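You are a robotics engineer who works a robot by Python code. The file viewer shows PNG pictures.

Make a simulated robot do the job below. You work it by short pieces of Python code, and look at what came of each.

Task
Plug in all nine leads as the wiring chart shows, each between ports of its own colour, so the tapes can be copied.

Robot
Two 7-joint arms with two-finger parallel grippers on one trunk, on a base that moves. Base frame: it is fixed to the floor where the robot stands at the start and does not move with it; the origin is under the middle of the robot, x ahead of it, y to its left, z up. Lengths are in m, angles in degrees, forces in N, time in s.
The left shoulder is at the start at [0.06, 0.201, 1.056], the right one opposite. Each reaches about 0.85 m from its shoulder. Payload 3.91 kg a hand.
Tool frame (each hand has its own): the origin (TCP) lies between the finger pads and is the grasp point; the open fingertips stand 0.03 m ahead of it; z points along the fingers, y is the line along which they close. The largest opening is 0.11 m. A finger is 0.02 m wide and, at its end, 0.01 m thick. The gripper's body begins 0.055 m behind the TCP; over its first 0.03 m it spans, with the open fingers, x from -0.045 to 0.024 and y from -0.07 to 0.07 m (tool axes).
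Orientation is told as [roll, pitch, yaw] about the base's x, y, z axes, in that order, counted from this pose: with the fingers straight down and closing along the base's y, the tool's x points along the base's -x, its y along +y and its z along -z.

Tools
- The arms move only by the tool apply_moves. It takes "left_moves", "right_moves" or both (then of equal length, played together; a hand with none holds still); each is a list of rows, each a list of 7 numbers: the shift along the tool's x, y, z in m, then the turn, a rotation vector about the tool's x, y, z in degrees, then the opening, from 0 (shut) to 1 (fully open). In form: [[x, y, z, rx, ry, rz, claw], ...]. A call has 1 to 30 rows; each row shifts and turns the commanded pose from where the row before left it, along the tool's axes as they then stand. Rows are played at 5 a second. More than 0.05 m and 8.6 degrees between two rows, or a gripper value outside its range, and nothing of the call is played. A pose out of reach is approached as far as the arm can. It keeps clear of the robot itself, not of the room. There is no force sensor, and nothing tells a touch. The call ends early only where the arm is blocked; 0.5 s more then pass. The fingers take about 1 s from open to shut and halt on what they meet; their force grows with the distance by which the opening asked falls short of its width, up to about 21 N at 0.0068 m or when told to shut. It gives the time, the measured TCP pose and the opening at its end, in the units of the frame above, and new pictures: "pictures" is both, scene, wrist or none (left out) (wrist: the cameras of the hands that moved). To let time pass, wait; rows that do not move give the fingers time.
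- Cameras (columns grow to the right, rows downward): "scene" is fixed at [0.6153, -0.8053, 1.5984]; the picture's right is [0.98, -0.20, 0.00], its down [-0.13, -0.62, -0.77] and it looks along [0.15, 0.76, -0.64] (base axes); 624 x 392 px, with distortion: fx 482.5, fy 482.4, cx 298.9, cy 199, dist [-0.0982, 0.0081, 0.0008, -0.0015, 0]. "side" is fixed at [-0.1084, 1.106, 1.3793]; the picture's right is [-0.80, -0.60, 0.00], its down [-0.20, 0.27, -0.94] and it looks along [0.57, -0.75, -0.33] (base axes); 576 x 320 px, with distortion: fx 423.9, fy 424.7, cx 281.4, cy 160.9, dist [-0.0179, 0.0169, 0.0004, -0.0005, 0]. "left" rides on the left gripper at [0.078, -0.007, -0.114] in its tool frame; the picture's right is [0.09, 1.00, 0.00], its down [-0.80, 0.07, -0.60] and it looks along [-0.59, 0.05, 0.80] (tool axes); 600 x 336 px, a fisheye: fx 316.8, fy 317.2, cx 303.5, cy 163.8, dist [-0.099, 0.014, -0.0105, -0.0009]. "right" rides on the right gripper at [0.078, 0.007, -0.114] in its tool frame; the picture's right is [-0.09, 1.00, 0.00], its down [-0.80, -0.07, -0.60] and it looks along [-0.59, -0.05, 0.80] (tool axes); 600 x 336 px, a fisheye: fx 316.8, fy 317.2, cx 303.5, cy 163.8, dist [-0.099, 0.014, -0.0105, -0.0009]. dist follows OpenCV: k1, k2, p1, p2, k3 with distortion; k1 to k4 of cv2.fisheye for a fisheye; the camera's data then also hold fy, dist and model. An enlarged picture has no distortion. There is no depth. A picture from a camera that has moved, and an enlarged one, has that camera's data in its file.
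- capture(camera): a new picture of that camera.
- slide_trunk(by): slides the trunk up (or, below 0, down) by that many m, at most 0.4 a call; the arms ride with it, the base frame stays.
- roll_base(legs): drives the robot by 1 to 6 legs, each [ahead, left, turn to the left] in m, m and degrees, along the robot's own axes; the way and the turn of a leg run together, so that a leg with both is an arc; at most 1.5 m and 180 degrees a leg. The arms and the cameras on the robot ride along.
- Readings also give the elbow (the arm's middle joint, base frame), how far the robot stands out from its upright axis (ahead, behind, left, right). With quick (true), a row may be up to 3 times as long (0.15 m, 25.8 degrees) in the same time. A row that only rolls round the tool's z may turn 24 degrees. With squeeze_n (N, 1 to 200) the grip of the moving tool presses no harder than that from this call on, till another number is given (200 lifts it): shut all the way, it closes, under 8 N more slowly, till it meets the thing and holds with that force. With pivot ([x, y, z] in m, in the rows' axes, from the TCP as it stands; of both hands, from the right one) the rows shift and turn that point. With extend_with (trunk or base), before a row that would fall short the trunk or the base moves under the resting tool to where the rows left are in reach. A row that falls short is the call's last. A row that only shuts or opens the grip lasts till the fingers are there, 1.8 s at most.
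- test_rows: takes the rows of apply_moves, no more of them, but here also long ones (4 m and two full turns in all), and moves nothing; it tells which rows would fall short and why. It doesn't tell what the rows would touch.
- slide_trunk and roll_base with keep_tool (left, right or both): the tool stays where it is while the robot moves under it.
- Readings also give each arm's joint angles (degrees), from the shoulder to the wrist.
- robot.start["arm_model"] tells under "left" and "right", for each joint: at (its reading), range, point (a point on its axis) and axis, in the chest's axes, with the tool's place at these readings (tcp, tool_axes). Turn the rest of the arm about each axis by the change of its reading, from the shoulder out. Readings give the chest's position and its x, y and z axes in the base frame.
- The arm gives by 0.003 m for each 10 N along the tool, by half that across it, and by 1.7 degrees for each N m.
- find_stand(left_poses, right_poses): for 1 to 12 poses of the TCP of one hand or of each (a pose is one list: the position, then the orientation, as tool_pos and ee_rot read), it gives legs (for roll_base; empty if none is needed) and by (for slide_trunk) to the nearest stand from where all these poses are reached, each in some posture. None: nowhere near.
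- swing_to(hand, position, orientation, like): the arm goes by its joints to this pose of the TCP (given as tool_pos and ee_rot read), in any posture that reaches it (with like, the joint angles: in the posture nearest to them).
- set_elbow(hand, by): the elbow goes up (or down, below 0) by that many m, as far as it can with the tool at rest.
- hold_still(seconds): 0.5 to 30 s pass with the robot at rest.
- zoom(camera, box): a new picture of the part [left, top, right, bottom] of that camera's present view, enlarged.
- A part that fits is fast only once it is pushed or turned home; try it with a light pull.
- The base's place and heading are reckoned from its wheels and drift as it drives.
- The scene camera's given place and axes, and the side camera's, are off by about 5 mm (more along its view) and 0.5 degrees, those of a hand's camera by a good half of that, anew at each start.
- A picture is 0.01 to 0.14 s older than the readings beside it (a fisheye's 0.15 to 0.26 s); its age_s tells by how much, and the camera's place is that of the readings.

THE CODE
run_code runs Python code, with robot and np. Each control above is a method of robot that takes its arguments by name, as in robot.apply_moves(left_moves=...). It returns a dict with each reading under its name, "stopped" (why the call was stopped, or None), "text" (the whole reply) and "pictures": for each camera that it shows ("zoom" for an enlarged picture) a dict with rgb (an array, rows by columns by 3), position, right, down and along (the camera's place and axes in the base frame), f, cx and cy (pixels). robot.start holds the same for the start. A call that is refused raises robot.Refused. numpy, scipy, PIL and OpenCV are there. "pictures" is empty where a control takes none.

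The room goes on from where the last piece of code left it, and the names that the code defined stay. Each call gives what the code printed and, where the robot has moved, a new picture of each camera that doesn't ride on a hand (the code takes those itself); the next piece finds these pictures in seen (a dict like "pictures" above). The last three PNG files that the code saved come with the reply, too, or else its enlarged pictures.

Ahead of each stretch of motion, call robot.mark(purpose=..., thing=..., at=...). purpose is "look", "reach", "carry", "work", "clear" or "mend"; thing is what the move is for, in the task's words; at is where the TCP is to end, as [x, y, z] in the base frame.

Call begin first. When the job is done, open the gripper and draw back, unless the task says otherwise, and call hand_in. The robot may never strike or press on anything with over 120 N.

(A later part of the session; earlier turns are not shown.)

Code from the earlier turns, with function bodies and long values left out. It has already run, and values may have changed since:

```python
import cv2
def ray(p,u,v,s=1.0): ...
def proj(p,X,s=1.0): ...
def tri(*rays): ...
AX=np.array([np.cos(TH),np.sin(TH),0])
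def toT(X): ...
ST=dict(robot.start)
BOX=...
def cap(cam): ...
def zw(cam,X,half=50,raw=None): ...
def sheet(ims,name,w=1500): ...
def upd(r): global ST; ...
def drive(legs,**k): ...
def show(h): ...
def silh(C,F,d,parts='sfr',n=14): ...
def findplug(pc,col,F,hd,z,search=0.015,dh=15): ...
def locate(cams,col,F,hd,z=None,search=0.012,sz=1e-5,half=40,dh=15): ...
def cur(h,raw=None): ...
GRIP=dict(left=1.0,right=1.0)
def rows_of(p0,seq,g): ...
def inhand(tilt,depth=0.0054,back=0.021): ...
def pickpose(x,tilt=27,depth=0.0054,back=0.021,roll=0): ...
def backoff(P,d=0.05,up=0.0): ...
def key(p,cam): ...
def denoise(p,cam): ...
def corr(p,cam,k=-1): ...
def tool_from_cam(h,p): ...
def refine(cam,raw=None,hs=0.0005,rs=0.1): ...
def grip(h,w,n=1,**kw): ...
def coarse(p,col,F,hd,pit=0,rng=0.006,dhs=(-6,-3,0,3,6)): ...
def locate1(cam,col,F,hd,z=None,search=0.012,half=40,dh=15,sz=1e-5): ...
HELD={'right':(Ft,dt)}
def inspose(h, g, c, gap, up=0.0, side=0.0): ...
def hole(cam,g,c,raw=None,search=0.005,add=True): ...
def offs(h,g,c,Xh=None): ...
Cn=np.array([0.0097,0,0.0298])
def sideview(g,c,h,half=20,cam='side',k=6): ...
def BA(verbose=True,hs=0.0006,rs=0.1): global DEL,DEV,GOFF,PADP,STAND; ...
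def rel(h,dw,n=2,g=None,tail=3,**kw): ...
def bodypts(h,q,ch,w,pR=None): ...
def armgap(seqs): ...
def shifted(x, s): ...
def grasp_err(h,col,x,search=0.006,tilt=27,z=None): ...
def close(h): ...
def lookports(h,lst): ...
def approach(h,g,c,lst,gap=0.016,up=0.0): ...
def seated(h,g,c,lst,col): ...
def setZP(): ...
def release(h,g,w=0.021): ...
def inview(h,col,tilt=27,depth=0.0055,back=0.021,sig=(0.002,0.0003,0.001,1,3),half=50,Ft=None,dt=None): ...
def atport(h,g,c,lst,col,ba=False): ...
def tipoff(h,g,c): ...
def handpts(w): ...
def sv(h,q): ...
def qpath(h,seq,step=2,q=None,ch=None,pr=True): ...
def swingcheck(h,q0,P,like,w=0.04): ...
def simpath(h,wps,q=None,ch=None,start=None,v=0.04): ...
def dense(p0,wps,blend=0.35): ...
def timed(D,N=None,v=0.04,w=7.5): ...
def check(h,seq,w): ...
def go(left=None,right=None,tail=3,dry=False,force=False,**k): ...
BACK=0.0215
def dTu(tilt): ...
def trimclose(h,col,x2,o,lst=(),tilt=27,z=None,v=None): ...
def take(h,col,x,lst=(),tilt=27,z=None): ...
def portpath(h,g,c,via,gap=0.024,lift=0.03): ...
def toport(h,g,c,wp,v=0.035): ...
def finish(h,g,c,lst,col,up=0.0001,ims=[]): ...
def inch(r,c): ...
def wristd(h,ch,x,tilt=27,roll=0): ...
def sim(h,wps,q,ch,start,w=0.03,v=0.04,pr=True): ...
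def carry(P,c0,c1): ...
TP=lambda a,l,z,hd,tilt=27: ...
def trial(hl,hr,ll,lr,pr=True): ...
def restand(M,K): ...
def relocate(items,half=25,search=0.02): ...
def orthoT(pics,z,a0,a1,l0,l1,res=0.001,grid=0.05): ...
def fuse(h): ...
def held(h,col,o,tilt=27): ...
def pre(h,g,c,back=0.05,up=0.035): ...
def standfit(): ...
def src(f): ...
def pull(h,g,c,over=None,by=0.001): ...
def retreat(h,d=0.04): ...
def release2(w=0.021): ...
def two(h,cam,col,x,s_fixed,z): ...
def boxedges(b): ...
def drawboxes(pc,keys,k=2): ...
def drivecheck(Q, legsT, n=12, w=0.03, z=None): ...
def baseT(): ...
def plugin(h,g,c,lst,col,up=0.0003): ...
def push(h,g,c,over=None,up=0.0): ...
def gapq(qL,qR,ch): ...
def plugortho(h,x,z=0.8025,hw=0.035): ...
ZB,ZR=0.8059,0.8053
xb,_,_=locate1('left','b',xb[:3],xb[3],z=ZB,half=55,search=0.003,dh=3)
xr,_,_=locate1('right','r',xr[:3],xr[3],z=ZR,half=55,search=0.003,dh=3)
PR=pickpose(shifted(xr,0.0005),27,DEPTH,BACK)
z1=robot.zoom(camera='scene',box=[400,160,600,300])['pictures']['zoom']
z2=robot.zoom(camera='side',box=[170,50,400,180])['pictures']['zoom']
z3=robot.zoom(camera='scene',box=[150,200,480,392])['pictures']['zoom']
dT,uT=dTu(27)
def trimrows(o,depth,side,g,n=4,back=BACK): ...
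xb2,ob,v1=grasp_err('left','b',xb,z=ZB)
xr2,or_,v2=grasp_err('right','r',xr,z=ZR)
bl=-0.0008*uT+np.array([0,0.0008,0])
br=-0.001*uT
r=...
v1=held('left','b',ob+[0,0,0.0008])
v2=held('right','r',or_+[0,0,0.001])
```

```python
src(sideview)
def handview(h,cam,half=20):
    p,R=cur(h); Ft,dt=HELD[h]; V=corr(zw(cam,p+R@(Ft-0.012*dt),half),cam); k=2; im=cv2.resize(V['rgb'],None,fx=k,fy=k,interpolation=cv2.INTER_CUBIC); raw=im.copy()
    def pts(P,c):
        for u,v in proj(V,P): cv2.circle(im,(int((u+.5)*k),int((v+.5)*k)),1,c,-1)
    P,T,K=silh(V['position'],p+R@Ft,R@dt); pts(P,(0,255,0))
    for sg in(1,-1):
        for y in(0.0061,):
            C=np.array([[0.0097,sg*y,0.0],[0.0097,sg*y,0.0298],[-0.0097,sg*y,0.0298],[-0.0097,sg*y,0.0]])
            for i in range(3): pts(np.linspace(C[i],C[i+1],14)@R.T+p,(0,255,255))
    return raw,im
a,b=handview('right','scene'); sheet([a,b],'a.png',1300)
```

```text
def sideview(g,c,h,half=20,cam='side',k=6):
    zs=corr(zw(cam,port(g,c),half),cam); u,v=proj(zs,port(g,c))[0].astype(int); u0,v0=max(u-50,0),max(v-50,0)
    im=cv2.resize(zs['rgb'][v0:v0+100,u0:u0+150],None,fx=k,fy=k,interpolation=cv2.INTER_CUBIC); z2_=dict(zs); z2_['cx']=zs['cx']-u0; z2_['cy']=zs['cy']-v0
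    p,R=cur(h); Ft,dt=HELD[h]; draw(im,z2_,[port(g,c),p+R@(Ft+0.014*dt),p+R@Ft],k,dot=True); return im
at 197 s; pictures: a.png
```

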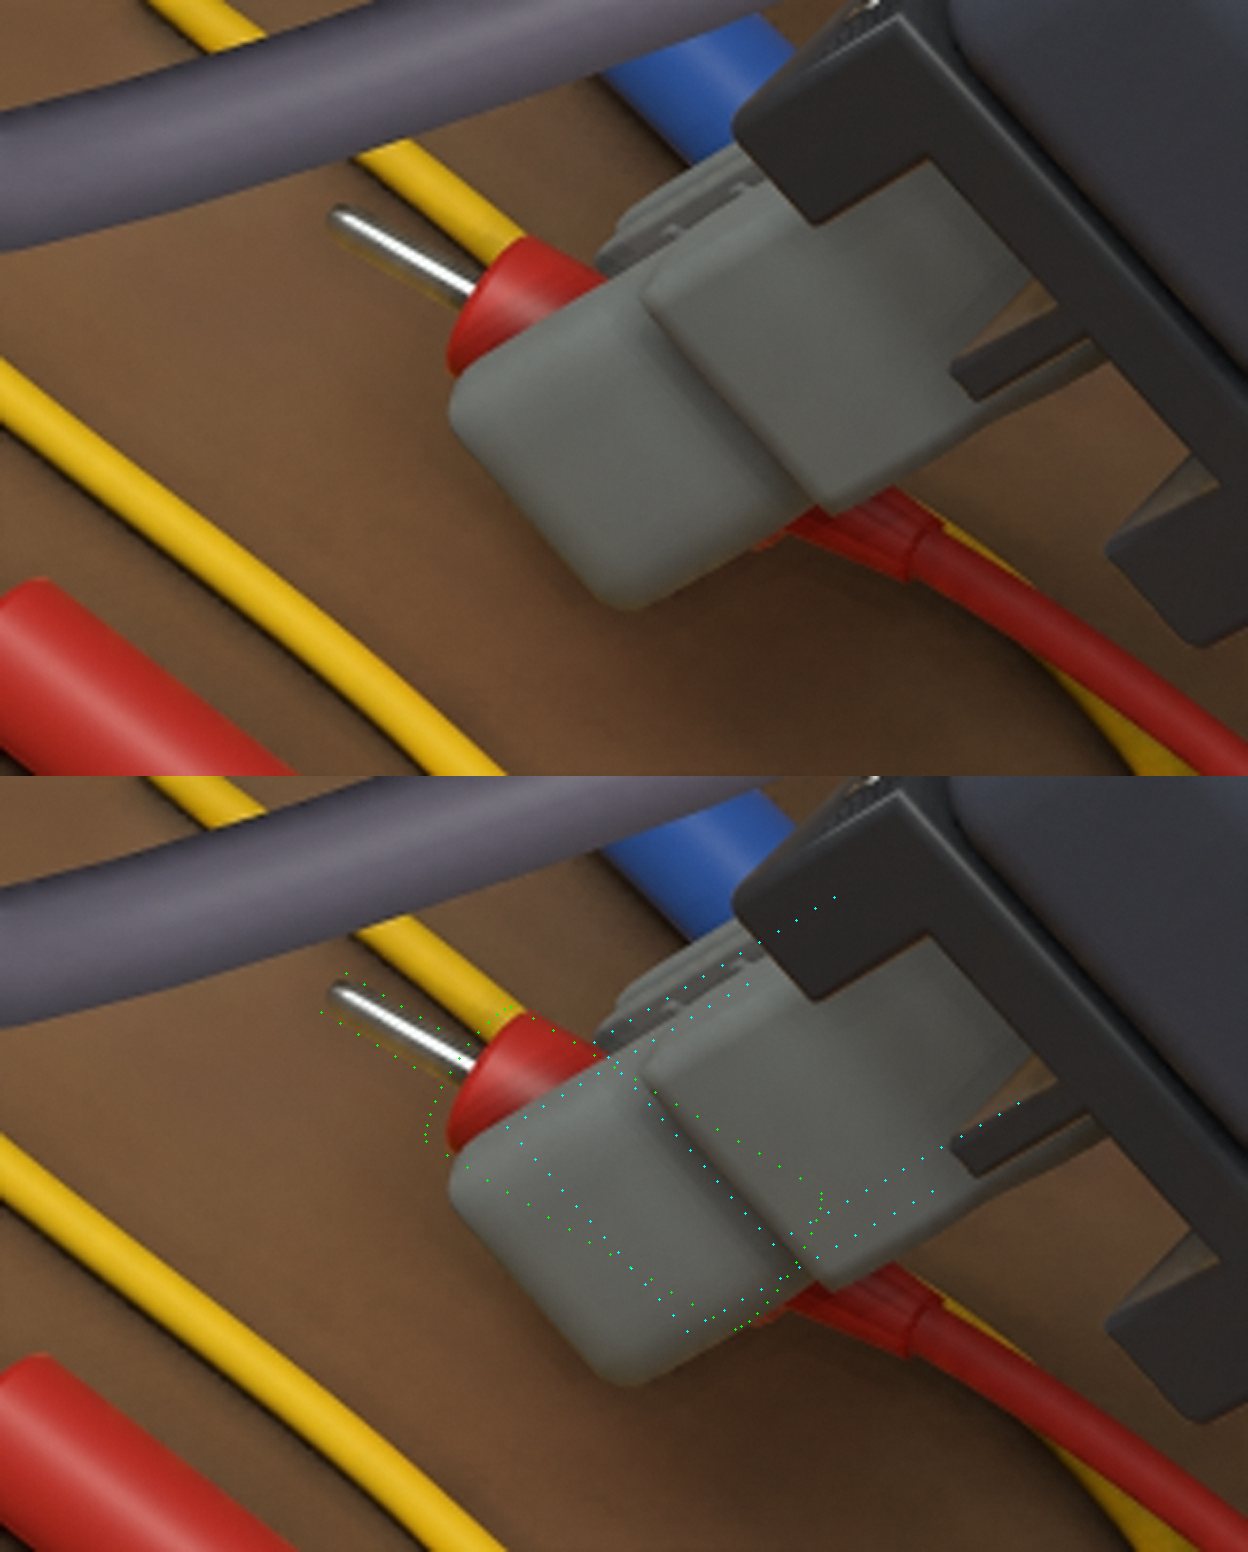

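```python
Ft,dt,v=inview('right','r',depth=0.006,back=0.0214,sig=(0.002,0.0003,0.0002,1,0.5)); HELD['right']=(Ft,dt); print((Ft-Cn)@dT,(Ft-Cn)@uT)
PB=cur('left'); PR=cur('right')
liftB=[(PB[0]+[0,0,0.04],PB[1]),TP(0.96,-0.34,1.02,-95,30),TP(0.99,-0.28,1.25,-45,48),TP(1.01,-0.26,1.53,0,80)]
liftR=[(PR[0]+[0,0,0.04],PR[1]),TP(0.99,-0.62,1.02,75,32),TP(1.02,-0.73,1.13,35,42),TP(1.055,-0.78,1.22,10,55)]
seqs=go(left=liftB,right=liftR,dry=True,v=0.04); armgap(seqs); qpath('left',seqs['left'],3); qpath('right',seqs['right'],3)
```

```text
right in hand: dF(along,side,up) mm [-0.07 -0.13 -0.12] dyaw -0.13 dpitch -0.06 [46]
0.0213319017812571 0.005880311840963875
left rows 22 ik 0.0 q [-24, 24, 9, 55, -65, 41, 40] arm 0.035 spk hand 0.051 table
right rows 22 ik 0.0001 q [14, 33, -5, 62, 23, 34, -50] arm 0.041 mon hand 0.053 rail
every row is in reach
arm gap 0.089
0 [5, 86, 39, 48, -38, 68, -94] 0.0 sv 0.065
3 [9, 73, 41, 59, -33, 66, -81] 0.0 sv 0.076
6 [14, 59, 43, 67, -28, 62, -66] 0.0 sv 0.082
9 [18, 46, 45, 73, -22, 53, -50] 0.0 sv 0.086
12 [17, 34, 42, 74, -19, 46, -31] 0.0 sv 0.085
15 [8, 24, 34, 74, -26, 36, -10] 0.0 sv 0.068
18 [-12, 20, 17, 67, -48, 34, 22] 0.0 sv 0.054
21 [-24, 24, 9, 55, -65, 41, 40] 0.0 sv 0.056
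0 [10, 75, 6, 46, 0, 66, -112] 0.0001 sv 0.063
3 [11, 66, 6, 52, 3, 66, -106] 0.0 sv 0.07
6 [13, 55, 5, 58, 8, 64, -96] 0.0 sv 0.076
9 [16, 48, 5, 61, 13, 61, -87] 0.0 sv 0.078
12 [18, 42, 3, 62, 17, 56, -78] 0.0 sv 0.078
15 [18, 38, 1, 63, 20, 50, -68] 0.0 sv 0.077
18 [16, 34, -2, 63, 23, 41, -59] 0.0 sv 0.073
21 [14, 33, -5, 62, 23, 34, -50] 0.0 sv 0.067
at 197 s; pictures: scene, side, 1573_zoom.png
```

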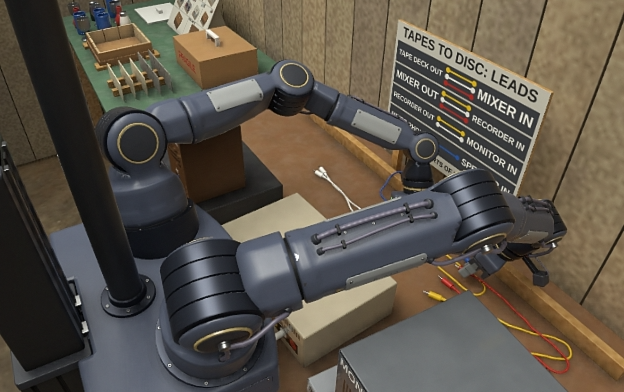

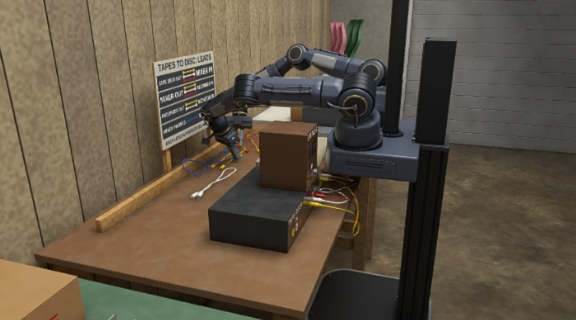

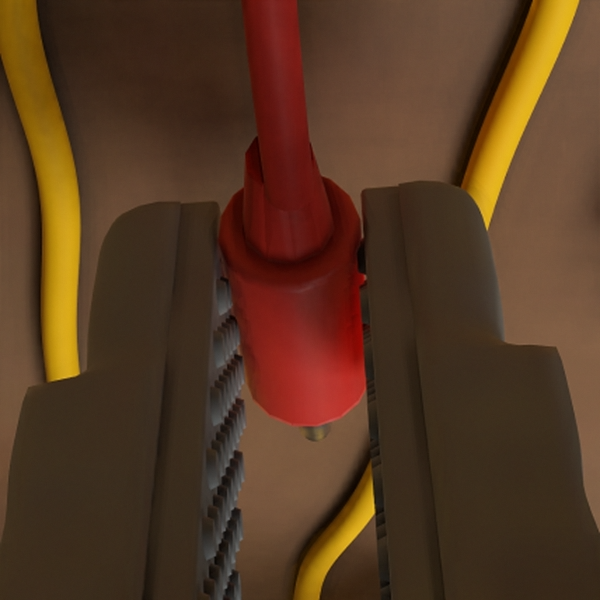

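```python
robot.mark(purpose='carry',thing='blue lead and red lead out of the pile',at=liftR[-1][0].round(3).tolist())
r=go(left=liftB,right=liftR,v=0.04); print(r['stopped'])
z1=robot.zoom(camera='scene',box=[380,200,624,392])['pictures']['zoom']; z2=robot.zoom(camera='side',box=[120,0,400,220])['pictures']['zoom']
sheet([z1['rgb'],z2['rgb'],cap('right')['rgb'],cap('left')['rgb']],'a.png',1300)
```

```text
left rows 22 ik 0.0 q [-24, 24, 9, 55, -65, 41, 40] arm 0.035 spk hand 0.051 table
right rows 22 ik 0.0001 q [14, 33, -5, 62, 23, 34, -50] arm 0.041 mon hand 0.053 rail
STOPPED: stopped in row 8 (right hand): the arm was blocked; the commanded pose is now the measured one | time_s: 198.8
left_tool_pos: [1.0143, -0.0233, 1.0119]
left_ee_rot: [0.5, -29.5, -79.2]
left_grip_width: 0.0114
left_joint angles: [11.8, 63.0, 41.3, 64.7, -29.5, 63.9, -72.0]
left_elbow: [0.7014, 0.1658, 1.2637]
right_tool_pos: [1.1223, -0.2348, 0.9645]
right_ee_rot: [-0.7, -29.8, 106.8]
right_grip_width: 0.0111
right_joint angles: [11.9, 59.8, 6.2, 56.0, 4.9, 64.6, -99.9]
right_elbow: [0.8858, -0.438, 1.2822]
left joints allow a turn about the tool's z of: [110.0, -280.0]
right joints allow a turn about the tool's z of: [290.0, -90.0]
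trunk travel left (down, up): [-0.586, 0.004]
robot x, y,
left err mm [ -21.6 -104.2 -518.1] deg [ 29.08  48.75 -90.55]
left T [ 0.9564 -0.3519  1.0119] rpy [  0.5 -29.5 -79.5] w 0.0114 q [11.8, 63.0, 41.3, 64.7, -29.5, 63.9, -72.0] chest z 1.1417 t 198.8
right err mm [-122.8  162.4 -255.5] deg [-25.35   9.88  76.13]
right T [ 0.9903 -0.587   0.9645] rpy [ -0.7 -29.8 106.5] w 0.0111 q [11.9, 59.8, 6.2, 56.0, 4.9, 64.6, -99.9] chest z 1.1417 t 198.8
stopped in row 8 (right hand): the arm was blocked; the commanded pose is now the measured one
at 199 s; pictures: scene, side, a.png
```

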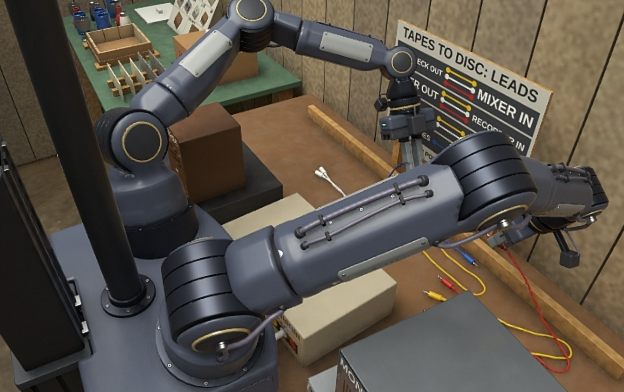

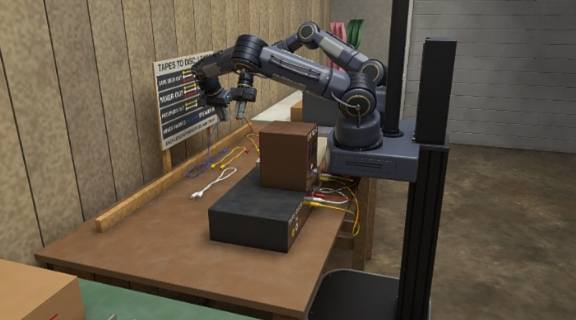

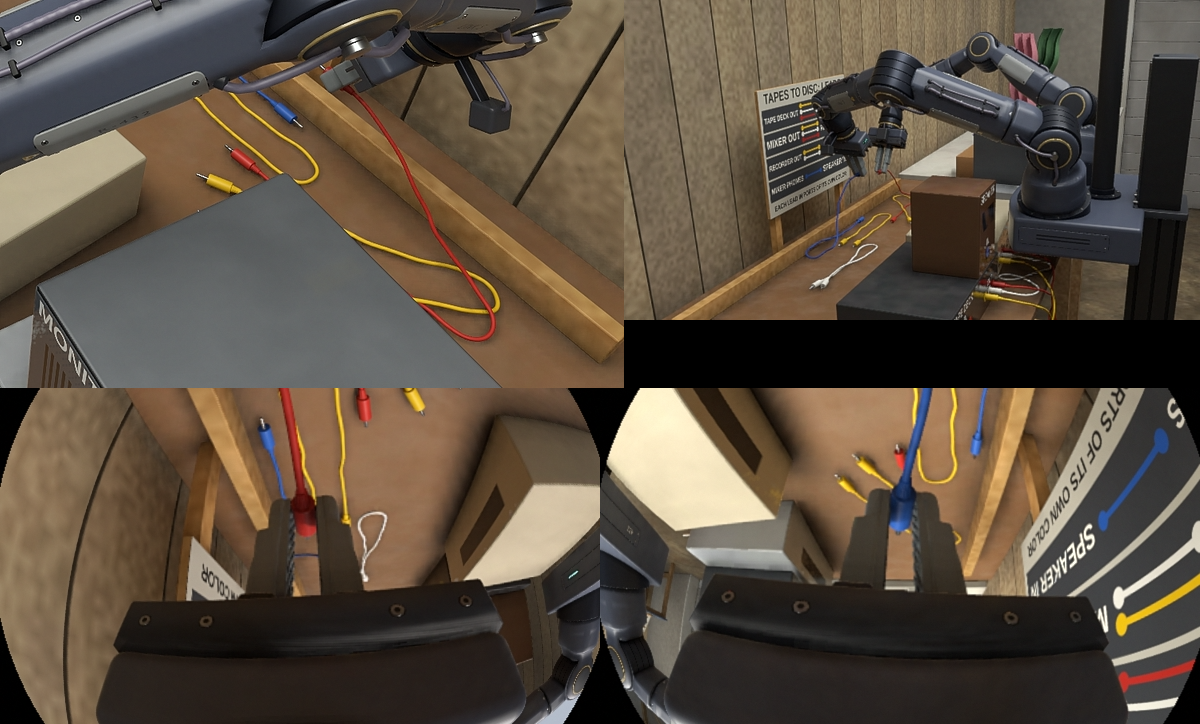

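```python
s0=robot.start['pictures']; print(s0.keys())
cs=corr(s0['scene'],'scene',0); cd=corr(s0['side'],'side',0)
C=dict(TL=((399.5,20),(153.5,61.5)),TR=((552.5,92),(212.5,52)),BR=((509,220),(216,124)),BL=((385,131),(163,150)))
for k,(a,b) in C.items():
    X,e=tri(ray(cs,*a),ray(cd,*b)); print(k,toT(X),e)
print(r['text'][-400:])
z1=robot.zoom(camera='scene',box=[470,110,624,280])['pictures']['zoom']; z2=robot.zoom(camera='side',box=[140,30,300,170])['pictures']['zoom']
sheet([z1['rgb'],z2['rgb'],cv2.resize(s0['scene']['rgb'][0:260,360:624],None,fx=2,fy=2),cv2.resize(s0['side']['rgb'][30:240,80:280],None,fx=2.5,fy=2.5)],'a.png',1300)
```

```text
dict_keys(['scene', 'right', 'left', 'side'])
TL [ 1.0793 -0.1199  1.2255] [0.0013, 0.0013]
TR [ 1.0802 -0.5358  1.2226] [0.0025, 0.0025]
BR [ 1.0835 -0.5341  0.9185] [0.0041, 0.0041]
BL [ 1.0755 -0.1178  0.9259] [0.001, 0.001]
urn about the tool's z of: [290.0, -90.0]
trunk travel left (down, up): [-0.586, 0.004]
robot x, y, heading: [0.4591, -0.2398, 18.0]
stands out: [0.688, 0.287, 0.393, 0.386]
chest position: [0.4618, -0.2406, 1.1417]
chest axes: [[0.9514, 0.3078, -0.0024], [-0.3078, 0.9514, 0.0003], [0.0024, 0.0005, 1.0]]
stopped in row 8 (right hand): the arm was blocked; the commanded pose is now the measured one
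at 199 s; pictures: a.png
```

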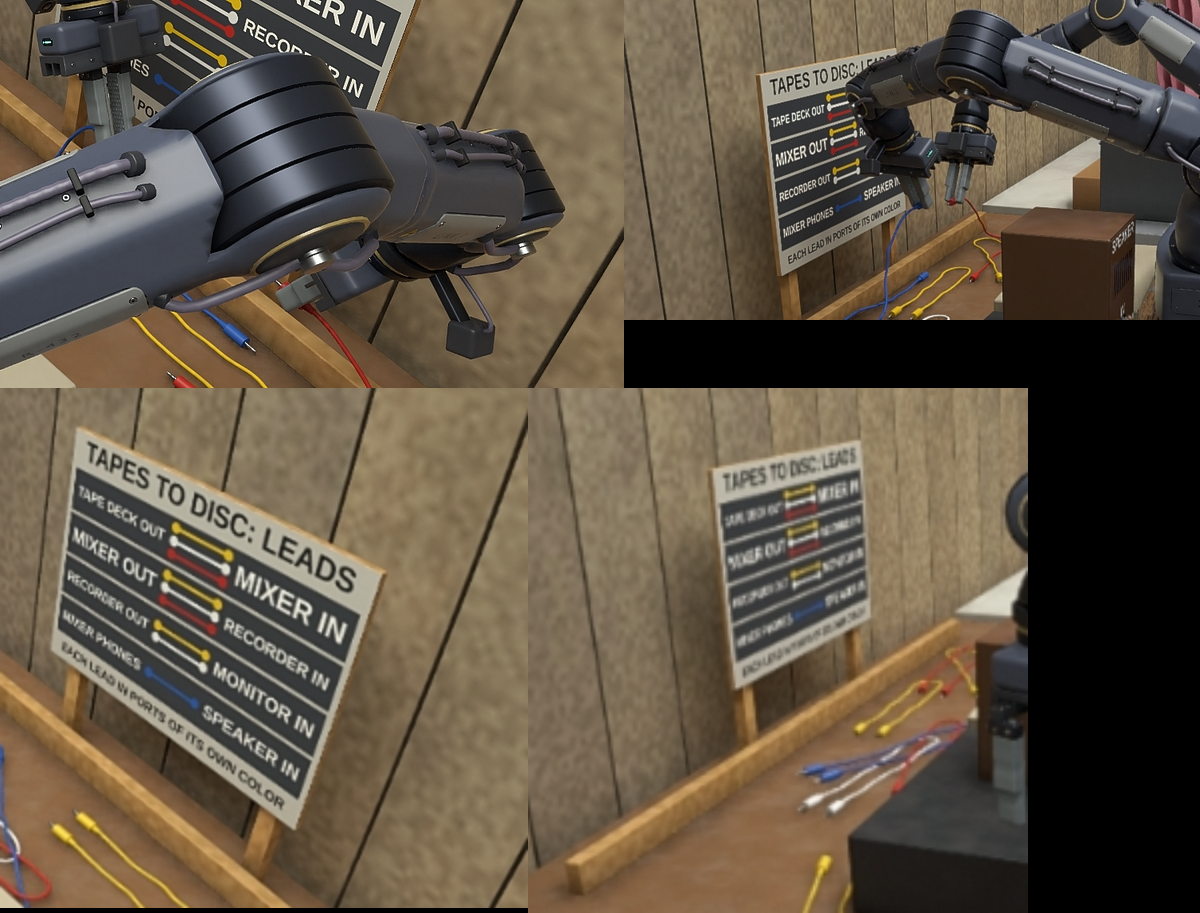

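```python
BOX['chart']=(1.09,-0.327,0,0.013,0.211,0.79,1.227); BOX['rail']=(1.06,-0.3,0,0.012,0.62,0.79,0.842)
z1=robot.zoom(camera='scene',box=[210,270,400,390])['pictures']['zoom']; z2=robot.zoom(camera='side',box=[290,140,400,215])['pictures']['zoom']
z3=robot.zoom(camera='right',box=[470,100,600,300])['pictures']['zoom']; z4=robot.zoom(camera='left',box=[0,90,150,300])['pictures']['zoom']
sheet([z1['rgb'],z2['rgb'],z3['rgb'],z4['rgb']],'a.png',1300)
```

```text
at 199 s; pictures: a.png
```

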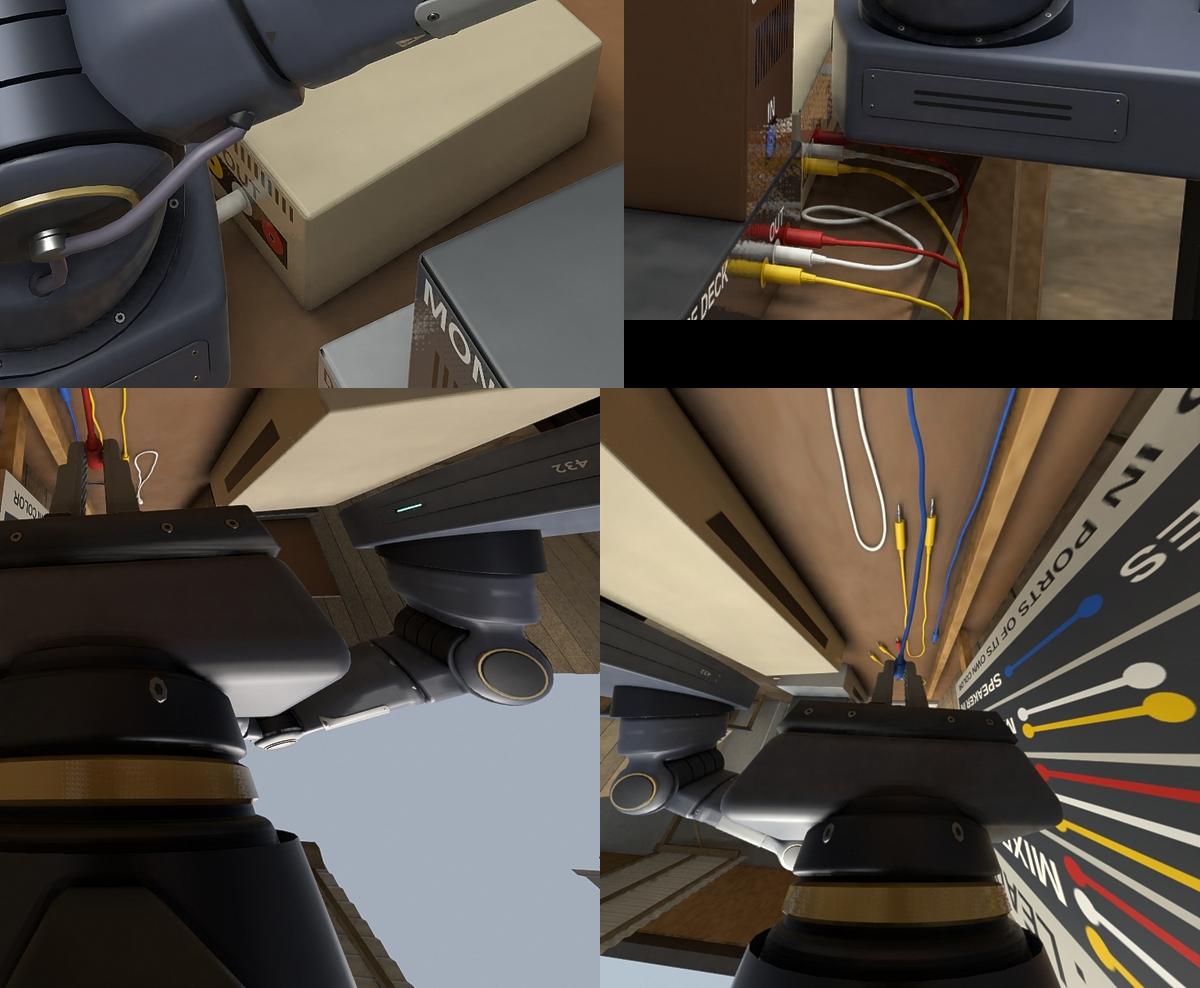

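```python
liftB=[TP(0.965,-0.32,1.12,-75,37),TP(0.98,-0.28,1.29,-40,52),TP(1.01,-0.26,1.53,0,80)]
liftR=[TP(0.995,-0.64,1.04,68,33),TP(1.01,-0.73,1.13,35,42),TP(1.04,-0.78,1.22,10,55)]
robot.mark(purpose='carry',thing='blue lead and red lead out of the pile',at=liftR[-1][0].round(3).tolist())
r=go(left=liftB,right=liftR,v=0.032,w=6); print(r['stopped'])
z1=robot.zoom(camera='scene',box=[380,200,624,392])['pictures']['zoom']; z2=robot.zoom(camera='side',box=[120,0,400,220])['pictures']['zoom']
sheet([z1['rgb'],z2['rgb'],cap('right')['rgb'],cap('left')['rgb']],'a.png',1300)
```

```text
left rows 21 ik 0.0001 q [-24, 24, 9, 55, -65, 41, 40] arm 0.057 chart hand 0.059 chart
right rows 21 ik 0.0001 q [15, 30, -4, 66, 23, 33, -52] arm 0.057 mon hand 0.07 chart
STOPPED: stopped in row 6 (right hand): the arm was blocked; the commanded pose is now the measured one | time_s: 200.4
left_tool_pos: [1.0122, 0.0022, 1.0982]
left_ee_rot: [0.3, -35.2, -61.2]
left_grip_width: 0.0114
left_joint angles: [15.3, 51.2, 42.8, 70.2, -22.6, 58.9, -58.1]
left_elbow: [0.6536, 0.1801, 1.3161]
right_tool_pos: [1.1377, -0.2679, 1.0158]
right_ee_rot: [-0.2, -32.1, 93.1]
right_grip_width: 0.0111
right_joint angles: [14.4, 52.2, 5.7, 59.4, 8.9, 62.8, -91.4]
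right_elbow: [0.8628, -0.4614, 1.3104]
left joints allow a turn about the tool's z of: [130.0, -260.0]
right joints allow a turn about the tool's z of: [280.0, -100.0]
trunk travel left (down, up): [-0.585, 0.005]
robot x, y,
left err mm [ -23.5  -78.7 -431.8] deg [ 17.91  45.03 -75.4 ]
left T [ 0.9627 -0.3271  1.0982] rpy [  0.3 -35.2 -61.5] w 0.0114 q [15.3, 51.2, 42.8, 70.2, -22.6, 58.9, -58.1] chest z 1.1417 t 200.4
right err mm [ -93.3  134.  -204.2] deg [-21.11  11.68  63.21]
right T [ 0.9941 -0.6233  1.0158] rpy [ -0.2 -32.1  92.8] w 0.0111 q [14.4, 52.2, 5.7, 59.4, 8.9, 62.8, -91.4] chest z 1.1417 t 200.4
stopped in row 6 (right hand): the arm was blocked; the commanded pose is now the measured one
at 201 s; pictures: scene, side, a.png
```

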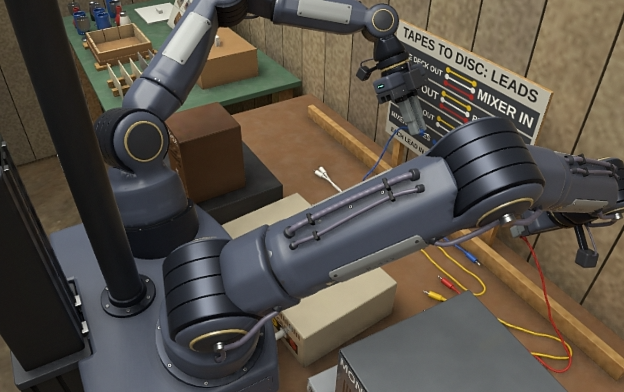

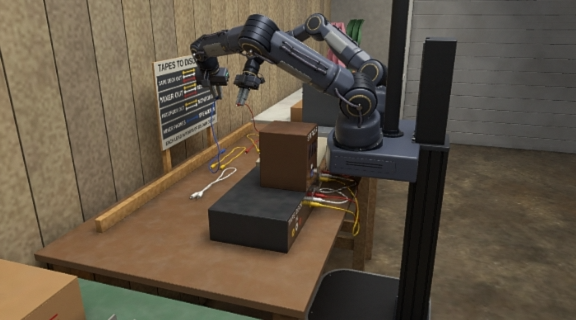

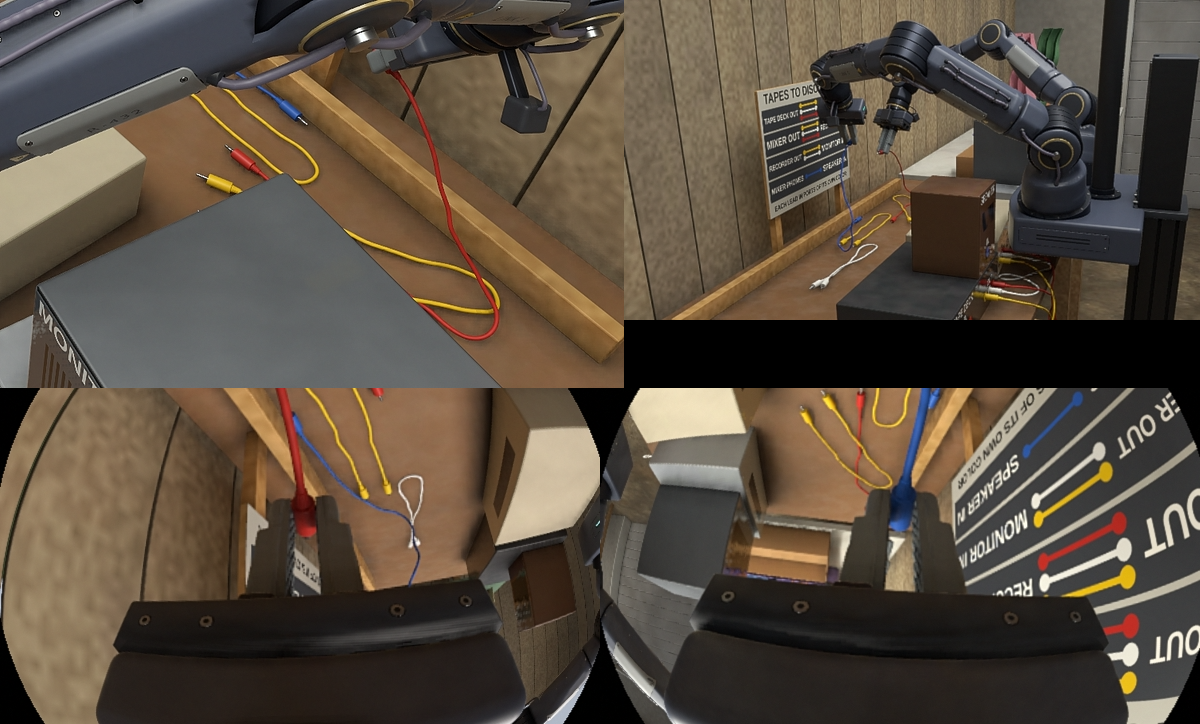

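```python
liftB=[TP(0.98,-0.28,1.29,-40,52),TP(1.01,-0.26,1.53,0,80)]
robot.mark(purpose='carry',thing='blue lead out of the pile',at=liftB[-1][0].round(3).tolist())
r=go(left=liftB,v=0.04); print(r['stopped']); show('right'); print(r['text'][-330:])
z2=robot.zoom(camera='side',box=[120,0,400,220])['pictures']['zoom']
sheet([z2['rgb'],cap('right')['rgb'],cap('left')['rgb']],'a.png',1300)
```

```text
left rows 15 ik 0.0 q [-25, 24, 8, 55, -64, 41, 40] arm 0.068 spk hand 0.062 chart
STOPPED: stopped in row 15 (right hand): the arm was blocked; the commanded pose is now the measured one | time_s: 204.0
left_tool_pos: [1.0325, 0.076, 1.4954]
left_ee_rot: [5.1, -75.7, 8.2]
left_grip_width: 0.0114
left_joint angles: [-21.0, 20.9, 9.6, 61.2, -56.3, 37.8, 32.7]
left_elbow: [0.5409, 0.0662, 1.4525]
right_tool_pos: [1.1379, -0.268, 1.0158]
right_ee_rot: [-0.2, -32.1, 93.1]
right_grip_width: 0.0111
right_joint angles: [14.4, 52.2, 5.7, 59.4, 8.9, 62.9, -91.4]
right_elbow: [0.8628, -0.4614, 1.3104]
left joints allow a turn about the tool's z of: [210.0, -200.0]
trunk travel left (down, up): [-0.585, 0.005]
robot x, y, heading: [0.4591, -0.2398, 18.0]
stands out: [0.689, 0.287, 0.346, 0.
left err mm [ -2.8  -5.  -34.6] deg [ 0.06  4.43 -5.66]
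left T [ 1.0057 -0.2638  1.4954] rpy [  5.1 -75.7   7.9] w 0.0114 q [-21.0, 20.9, 9.6, 61.2, -56.3, 37.8, 32.7] chest z 1.1417 t 204.0
stopped in row 15 (right hand): the arm was blocked; the commanded pose is now the measured one
right T [ 0.9943 -0.6234  1.0158] rpy [ -0.2 -32.1  92.8] w 0.0111 q [14.4, 52.2, 5.7, 59.4, 8.9, 62.9, -91.4] chest z 1.1417 t 204.0
 [-0.585, 0.005]
robot x, y, heading: [0.4591, -0.2398, 18.0]
stands out: [0.689, 0.287, 0.346, 0.404]
chest position: [0.4618, -0.2406, 1.1417]
chest axes: [[0.9514, 0.3079, -0.0024], [-0.3079, 0.9514, 0.0003], [0.0024, 0.0005, 1.0]]
stopped in row 15 (right hand): the arm was blocked; the commanded pose is now the measured one
at 205 s; pictures: scene, side, a.png
```

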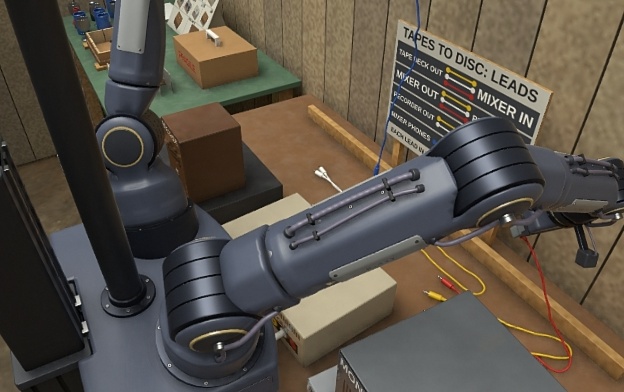

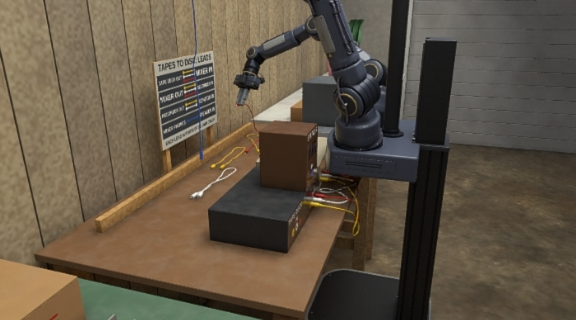

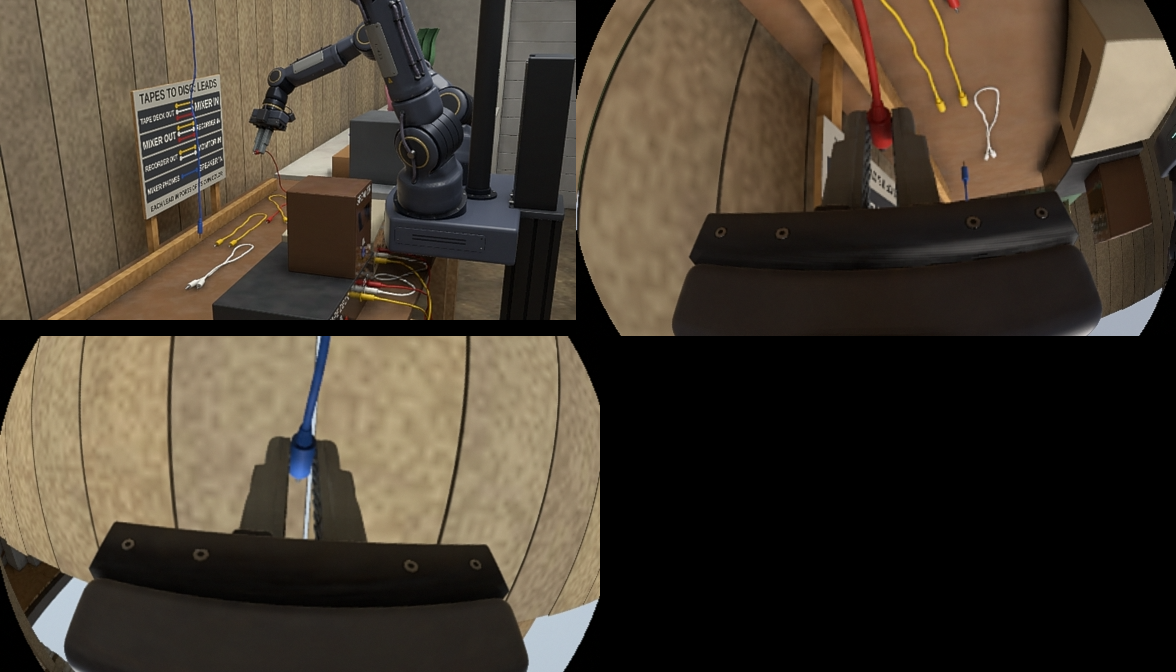

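```python
z3=robot.zoom(camera='right',box=[530,130,600,200])['pictures']['zoom']
z1=robot.zoom(camera='side',box=[280,170,470,320])['pictures']['zoom']; z2=robot.zoom(camera='scene',box=[0,150,330,392])['pictures']['zoom']
z4=robot.zoom(camera='right',box=[520,60,600,260])['pictures']['zoom']
sheet([z3['rgb'],z4['rgb'],z1['rgb'],z2['rgb']],'a.png',1300)
```

```text
at 208 s; pictures: a.png
```

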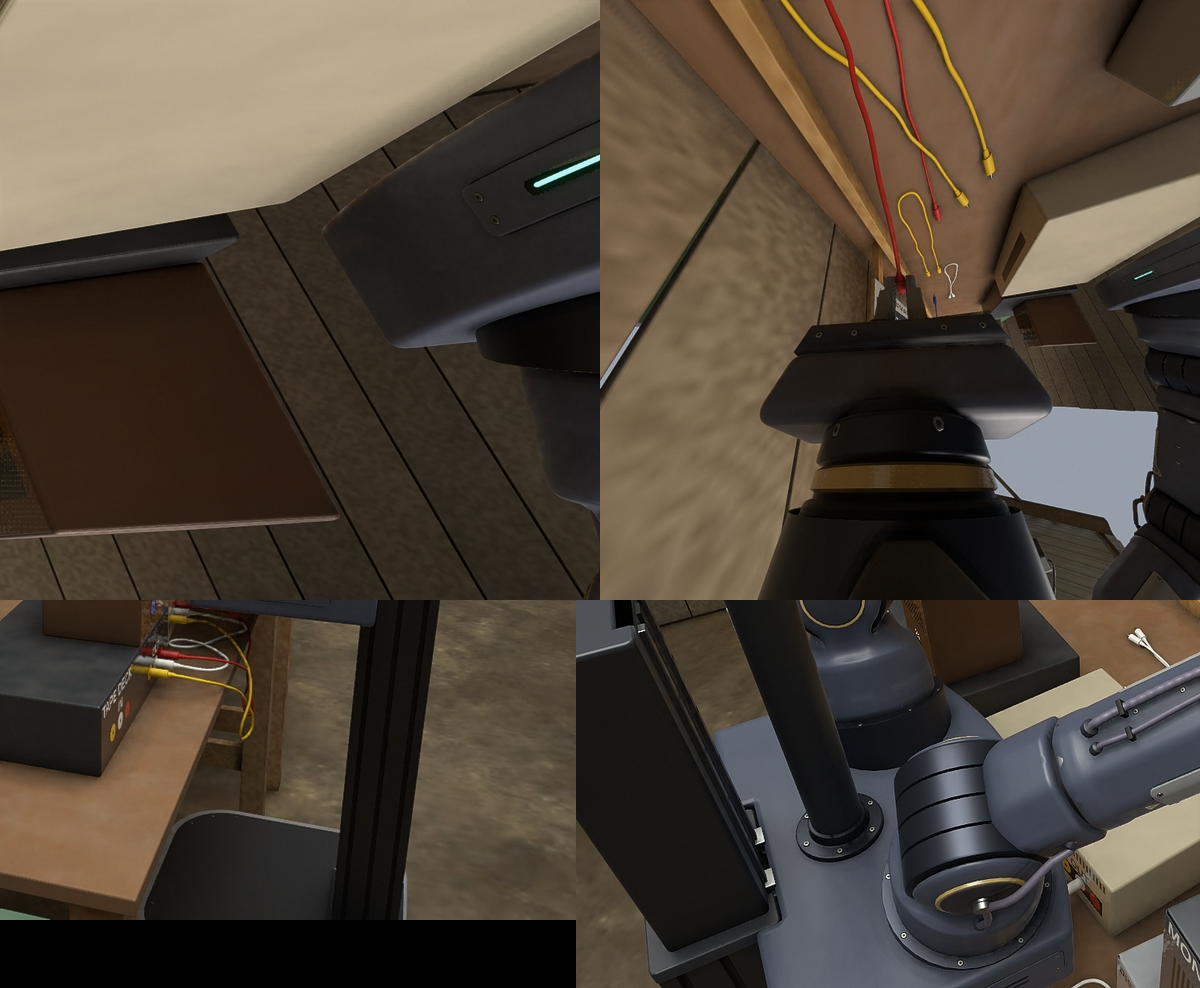

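```python
robot.mark(purpose='mend',thing='room between the chest and the mixer',at=(cur('right')[0]-0.03*AX).round(3).tolist())
r=drive([[-0.03,0,0]]); print(r['stopped']); print(r['text'][-330:]); show('left');show('right')
liftR=[TP(0.985,-0.72,1.12,38,42),TP(1.03,-0.78,1.22,10,55)]
seqs=go(right=liftR,v=0.035,dry=True)
```

```text
STOPPED: stopped in leg 1: the robot was blocked; the commanded pose is now the measured one | time_s: 210.8
left_tool_pos: [1.0327, 0.0764, 1.4956]
left_ee_rot: [5.2, -75.8, 8.0]
left_grip_width: 0.0114
left_joint angles: [-21.0, 21.0, 9.7, 61.1, -56.2, 37.8, 32.5]
left_elbow: [0.5391, 0.0679, 1.4543]
right_tool_pos: [1.1375, -0.2684, 1.0155]
right_ee_rot: [-0.2, -32.1, 93.1]
right_grip_width: 0.0111
right_joint angles: [14.5, 52.1, 5.7, 59.5, 8.9, 62.8, -91.5]
right_elbow: [0.8628, -0.4614, 1.3104]
trunk travel left (down, up): [-0.586, 0.004]
robot x, y, heading: [0.4588, -0.2399, 18.0]
stands out: [0.689, 0.287, 0.346, 0.404]
chest position: [0.4619, -0.2406, 1.1417]
chest axes: [[0
base [ 0.3607 -0.3774  0.    ] -0.86 t 210.8
stopped in leg 1: the robot was blocked; the commanded pose is now the measured one
ft (down, up): [-0.586, 0.004]
robot x, y, heading: [0.4588, -0.2399, 18.0]
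stands out: [0.689, 0.287, 0.346, 0.404]
chest position: [0.4619, -0.2406, 1.1417]
chest axes: [[0.9514, 0.308, -0.0027], [-0.308, 0.9514, 0.0002], [0.0027, 0.0006, 1.0]]
stopped in leg 1: the robot was blocked; the commanded pose is now the measured one
left T [ 1.006  -0.2635  1.4956] rpy [  5.2 -75.8   7.7] w 0.0114 q [-21.0, 21.0, 9.7, 61.1, -56.2, 37.8, 32.5] chest z 1.1417 t 210.8
right T [ 0.9938 -0.6237  1.0155] rpy [ -0.2 -32.1  92.8] w 0.0111 q [14.5, 52.1, 5.7, 59.5, 8.9, 62.8, -91.5] chest z 1.1417 t 210.8
right rows 12 ik 0.0001 q [15, 28, -3, 69, 24, 32, -53] arm 0.066 mon hand 0.107 chart
every row is in reach
at 211 s; pictures: scene, side
```

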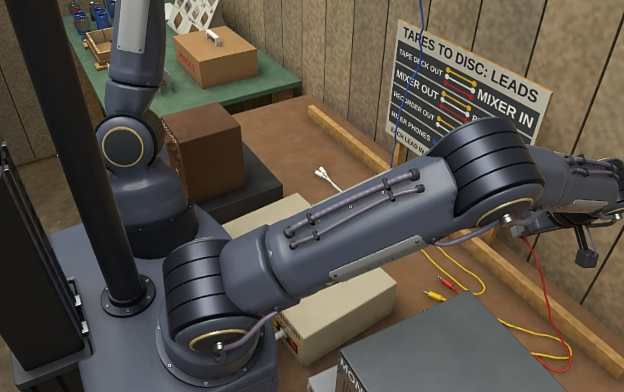

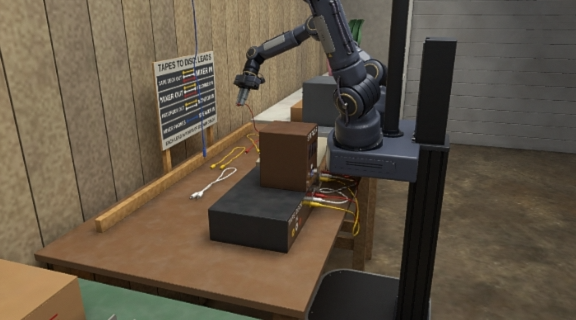

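```python
r=upd(robot.slide_trunk(by=0.004)); print(r['stopped']); print(r['text'][-330:])
z1=robot.zoom(camera='side',box=[300,150,380,200])['pictures']['zoom']; z2=robot.zoom(camera='scene',box=[240,290,330,370])['pictures']['zoom']
sheet([z1['rgb'],z2['rgb']],'a.png',1300)
```

```text
None
, 5.8, 59.2, 8.8, 63.1, -91.3]
right_elbow: [0.8655, -0.4621, 1.3165]
trunk travel left (down, up): [-0.59, 0.0]
robot x, y, heading: [0.4617, -0.2395, 17.8]
stands out: [0.689, 0.287, 0.345, 0.404]
chest position: [0.4618, -0.2406, 1.1443]
chest axes: [[0.9514, 0.3079, -0.0025], [-0.3079, 0.9514, 0.0004], [0.0025, 0.0004, 1.0]]
at 212 s; pictures: scene, side, a.png
```

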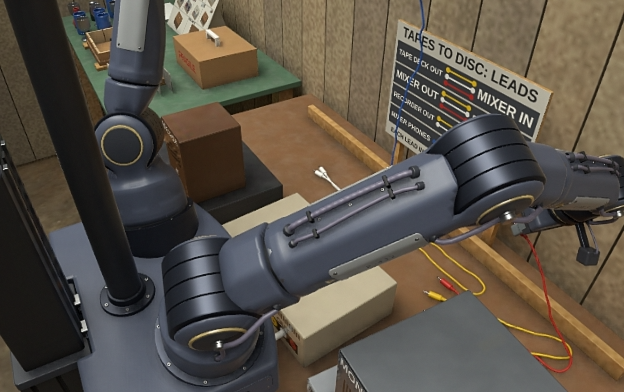

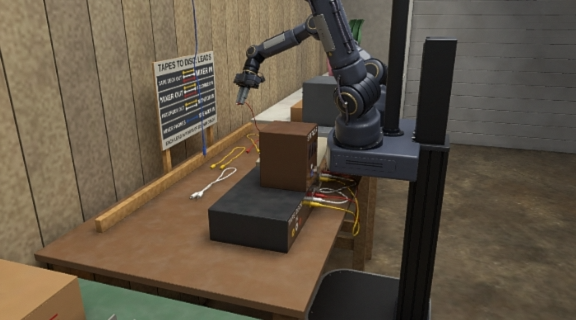

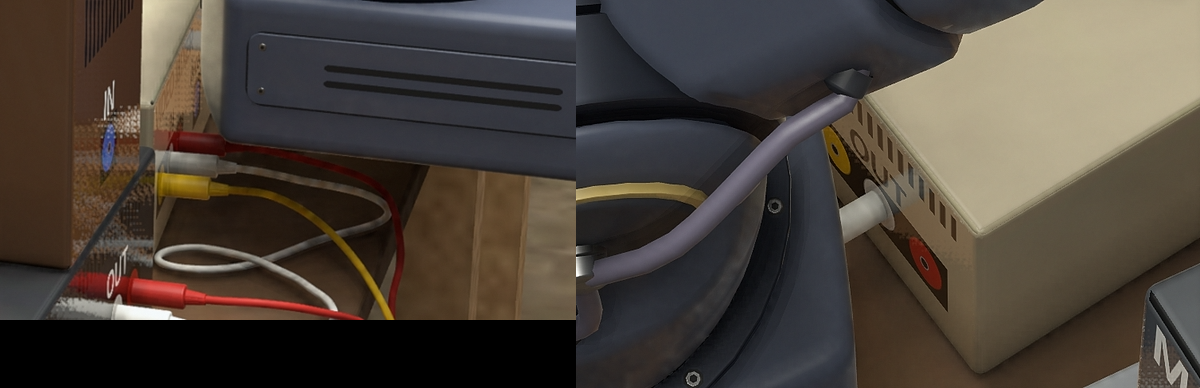

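```python
r=drive([[-0.03,0,0]]); print(r['stopped']); print(r['text'][-330:]); show('left');show('right')
```

```text
base [ 0.33   -0.3778  0.    ] -1.06 t 213.3
None
1, 5.8, 59.4, 8.8, 62.9, -91.4]
right_elbow: [0.8331, -0.472, 1.3186]
trunk travel left (down, up): [-0.589, 0.001]
robot x, y, heading: [0.4299, -0.2502, 17.8]
stands out: [0.688, 0.287, 0.346, 0.404]
chest position: [0.432, -0.2513, 1.1445]
chest axes: [[0.9514, 0.308, -0.0018], [-0.308, 0.9514, 0.0004], [0.0018, 0.0002, 1.0]]
left T [ 0.9735 -0.264   1.5003] rpy [  5.3 -75.9   7.6] w 0.0114 q [-21.1, 21.0, 9.5, 60.9, -56.0, 37.9, 32.3] chest z 1.1445 t 213.3
right T [ 0.9621 -0.6234  1.0204] rpy [ -0.2 -32.2  92.8] w 0.0111 q [14.5, 52.1, 5.8, 59.4, 8.8, 62.9, -91.4] chest z 1.1445 t 213.3
at 214 s; pictures: scene, side
```

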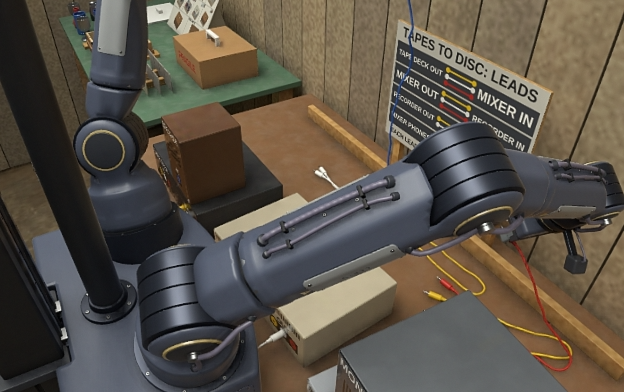

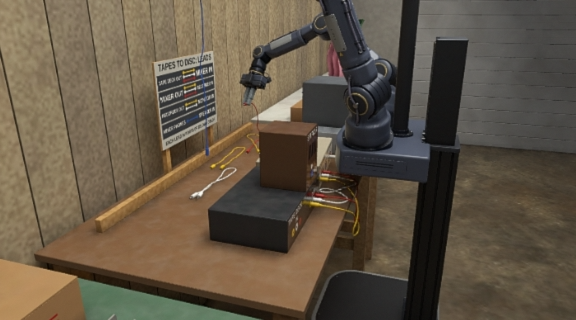

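```python
liftR=[TP(0.985,-0.72,1.12,38,42),TP(1.03,-0.78,1.22,10,58)]
robot.mark(purpose='carry',thing='red lead out of the pile',at=liftR[-1][0].round(3).tolist())
r=go(right=liftR,v=0.035); print(r['stopped'])
z1=robot.zoom(camera='scene',box=[380,200,624,392])['pictures']['zoom']; z2=robot.zoom(camera='side',box=[150,40,330,200])['pictures']['zoom']
sheet([z1['rgb'],z2['rgb'],cap('right')['rgb']],'a.png',1300)
```

```text
right rows 12 ik 0.0001 q [16, 33, -1, 63, 26, 31, -54] arm 0.078 mon hand 0.117 mon
right err mm [-0.8  1.8  0.5] deg [-0.23 -0.01  0.  ]
right T [ 1.0298 -0.778   1.2205] rpy [ -0.4 -57.9  28.9] w 0.0111 q [16.7, 32.9, 0.0, 63.4, 24.7, 30.3, -53.9] chest z 1.1447 t 218.9
None
at 219 s; pictures: scene, side, a.png
```

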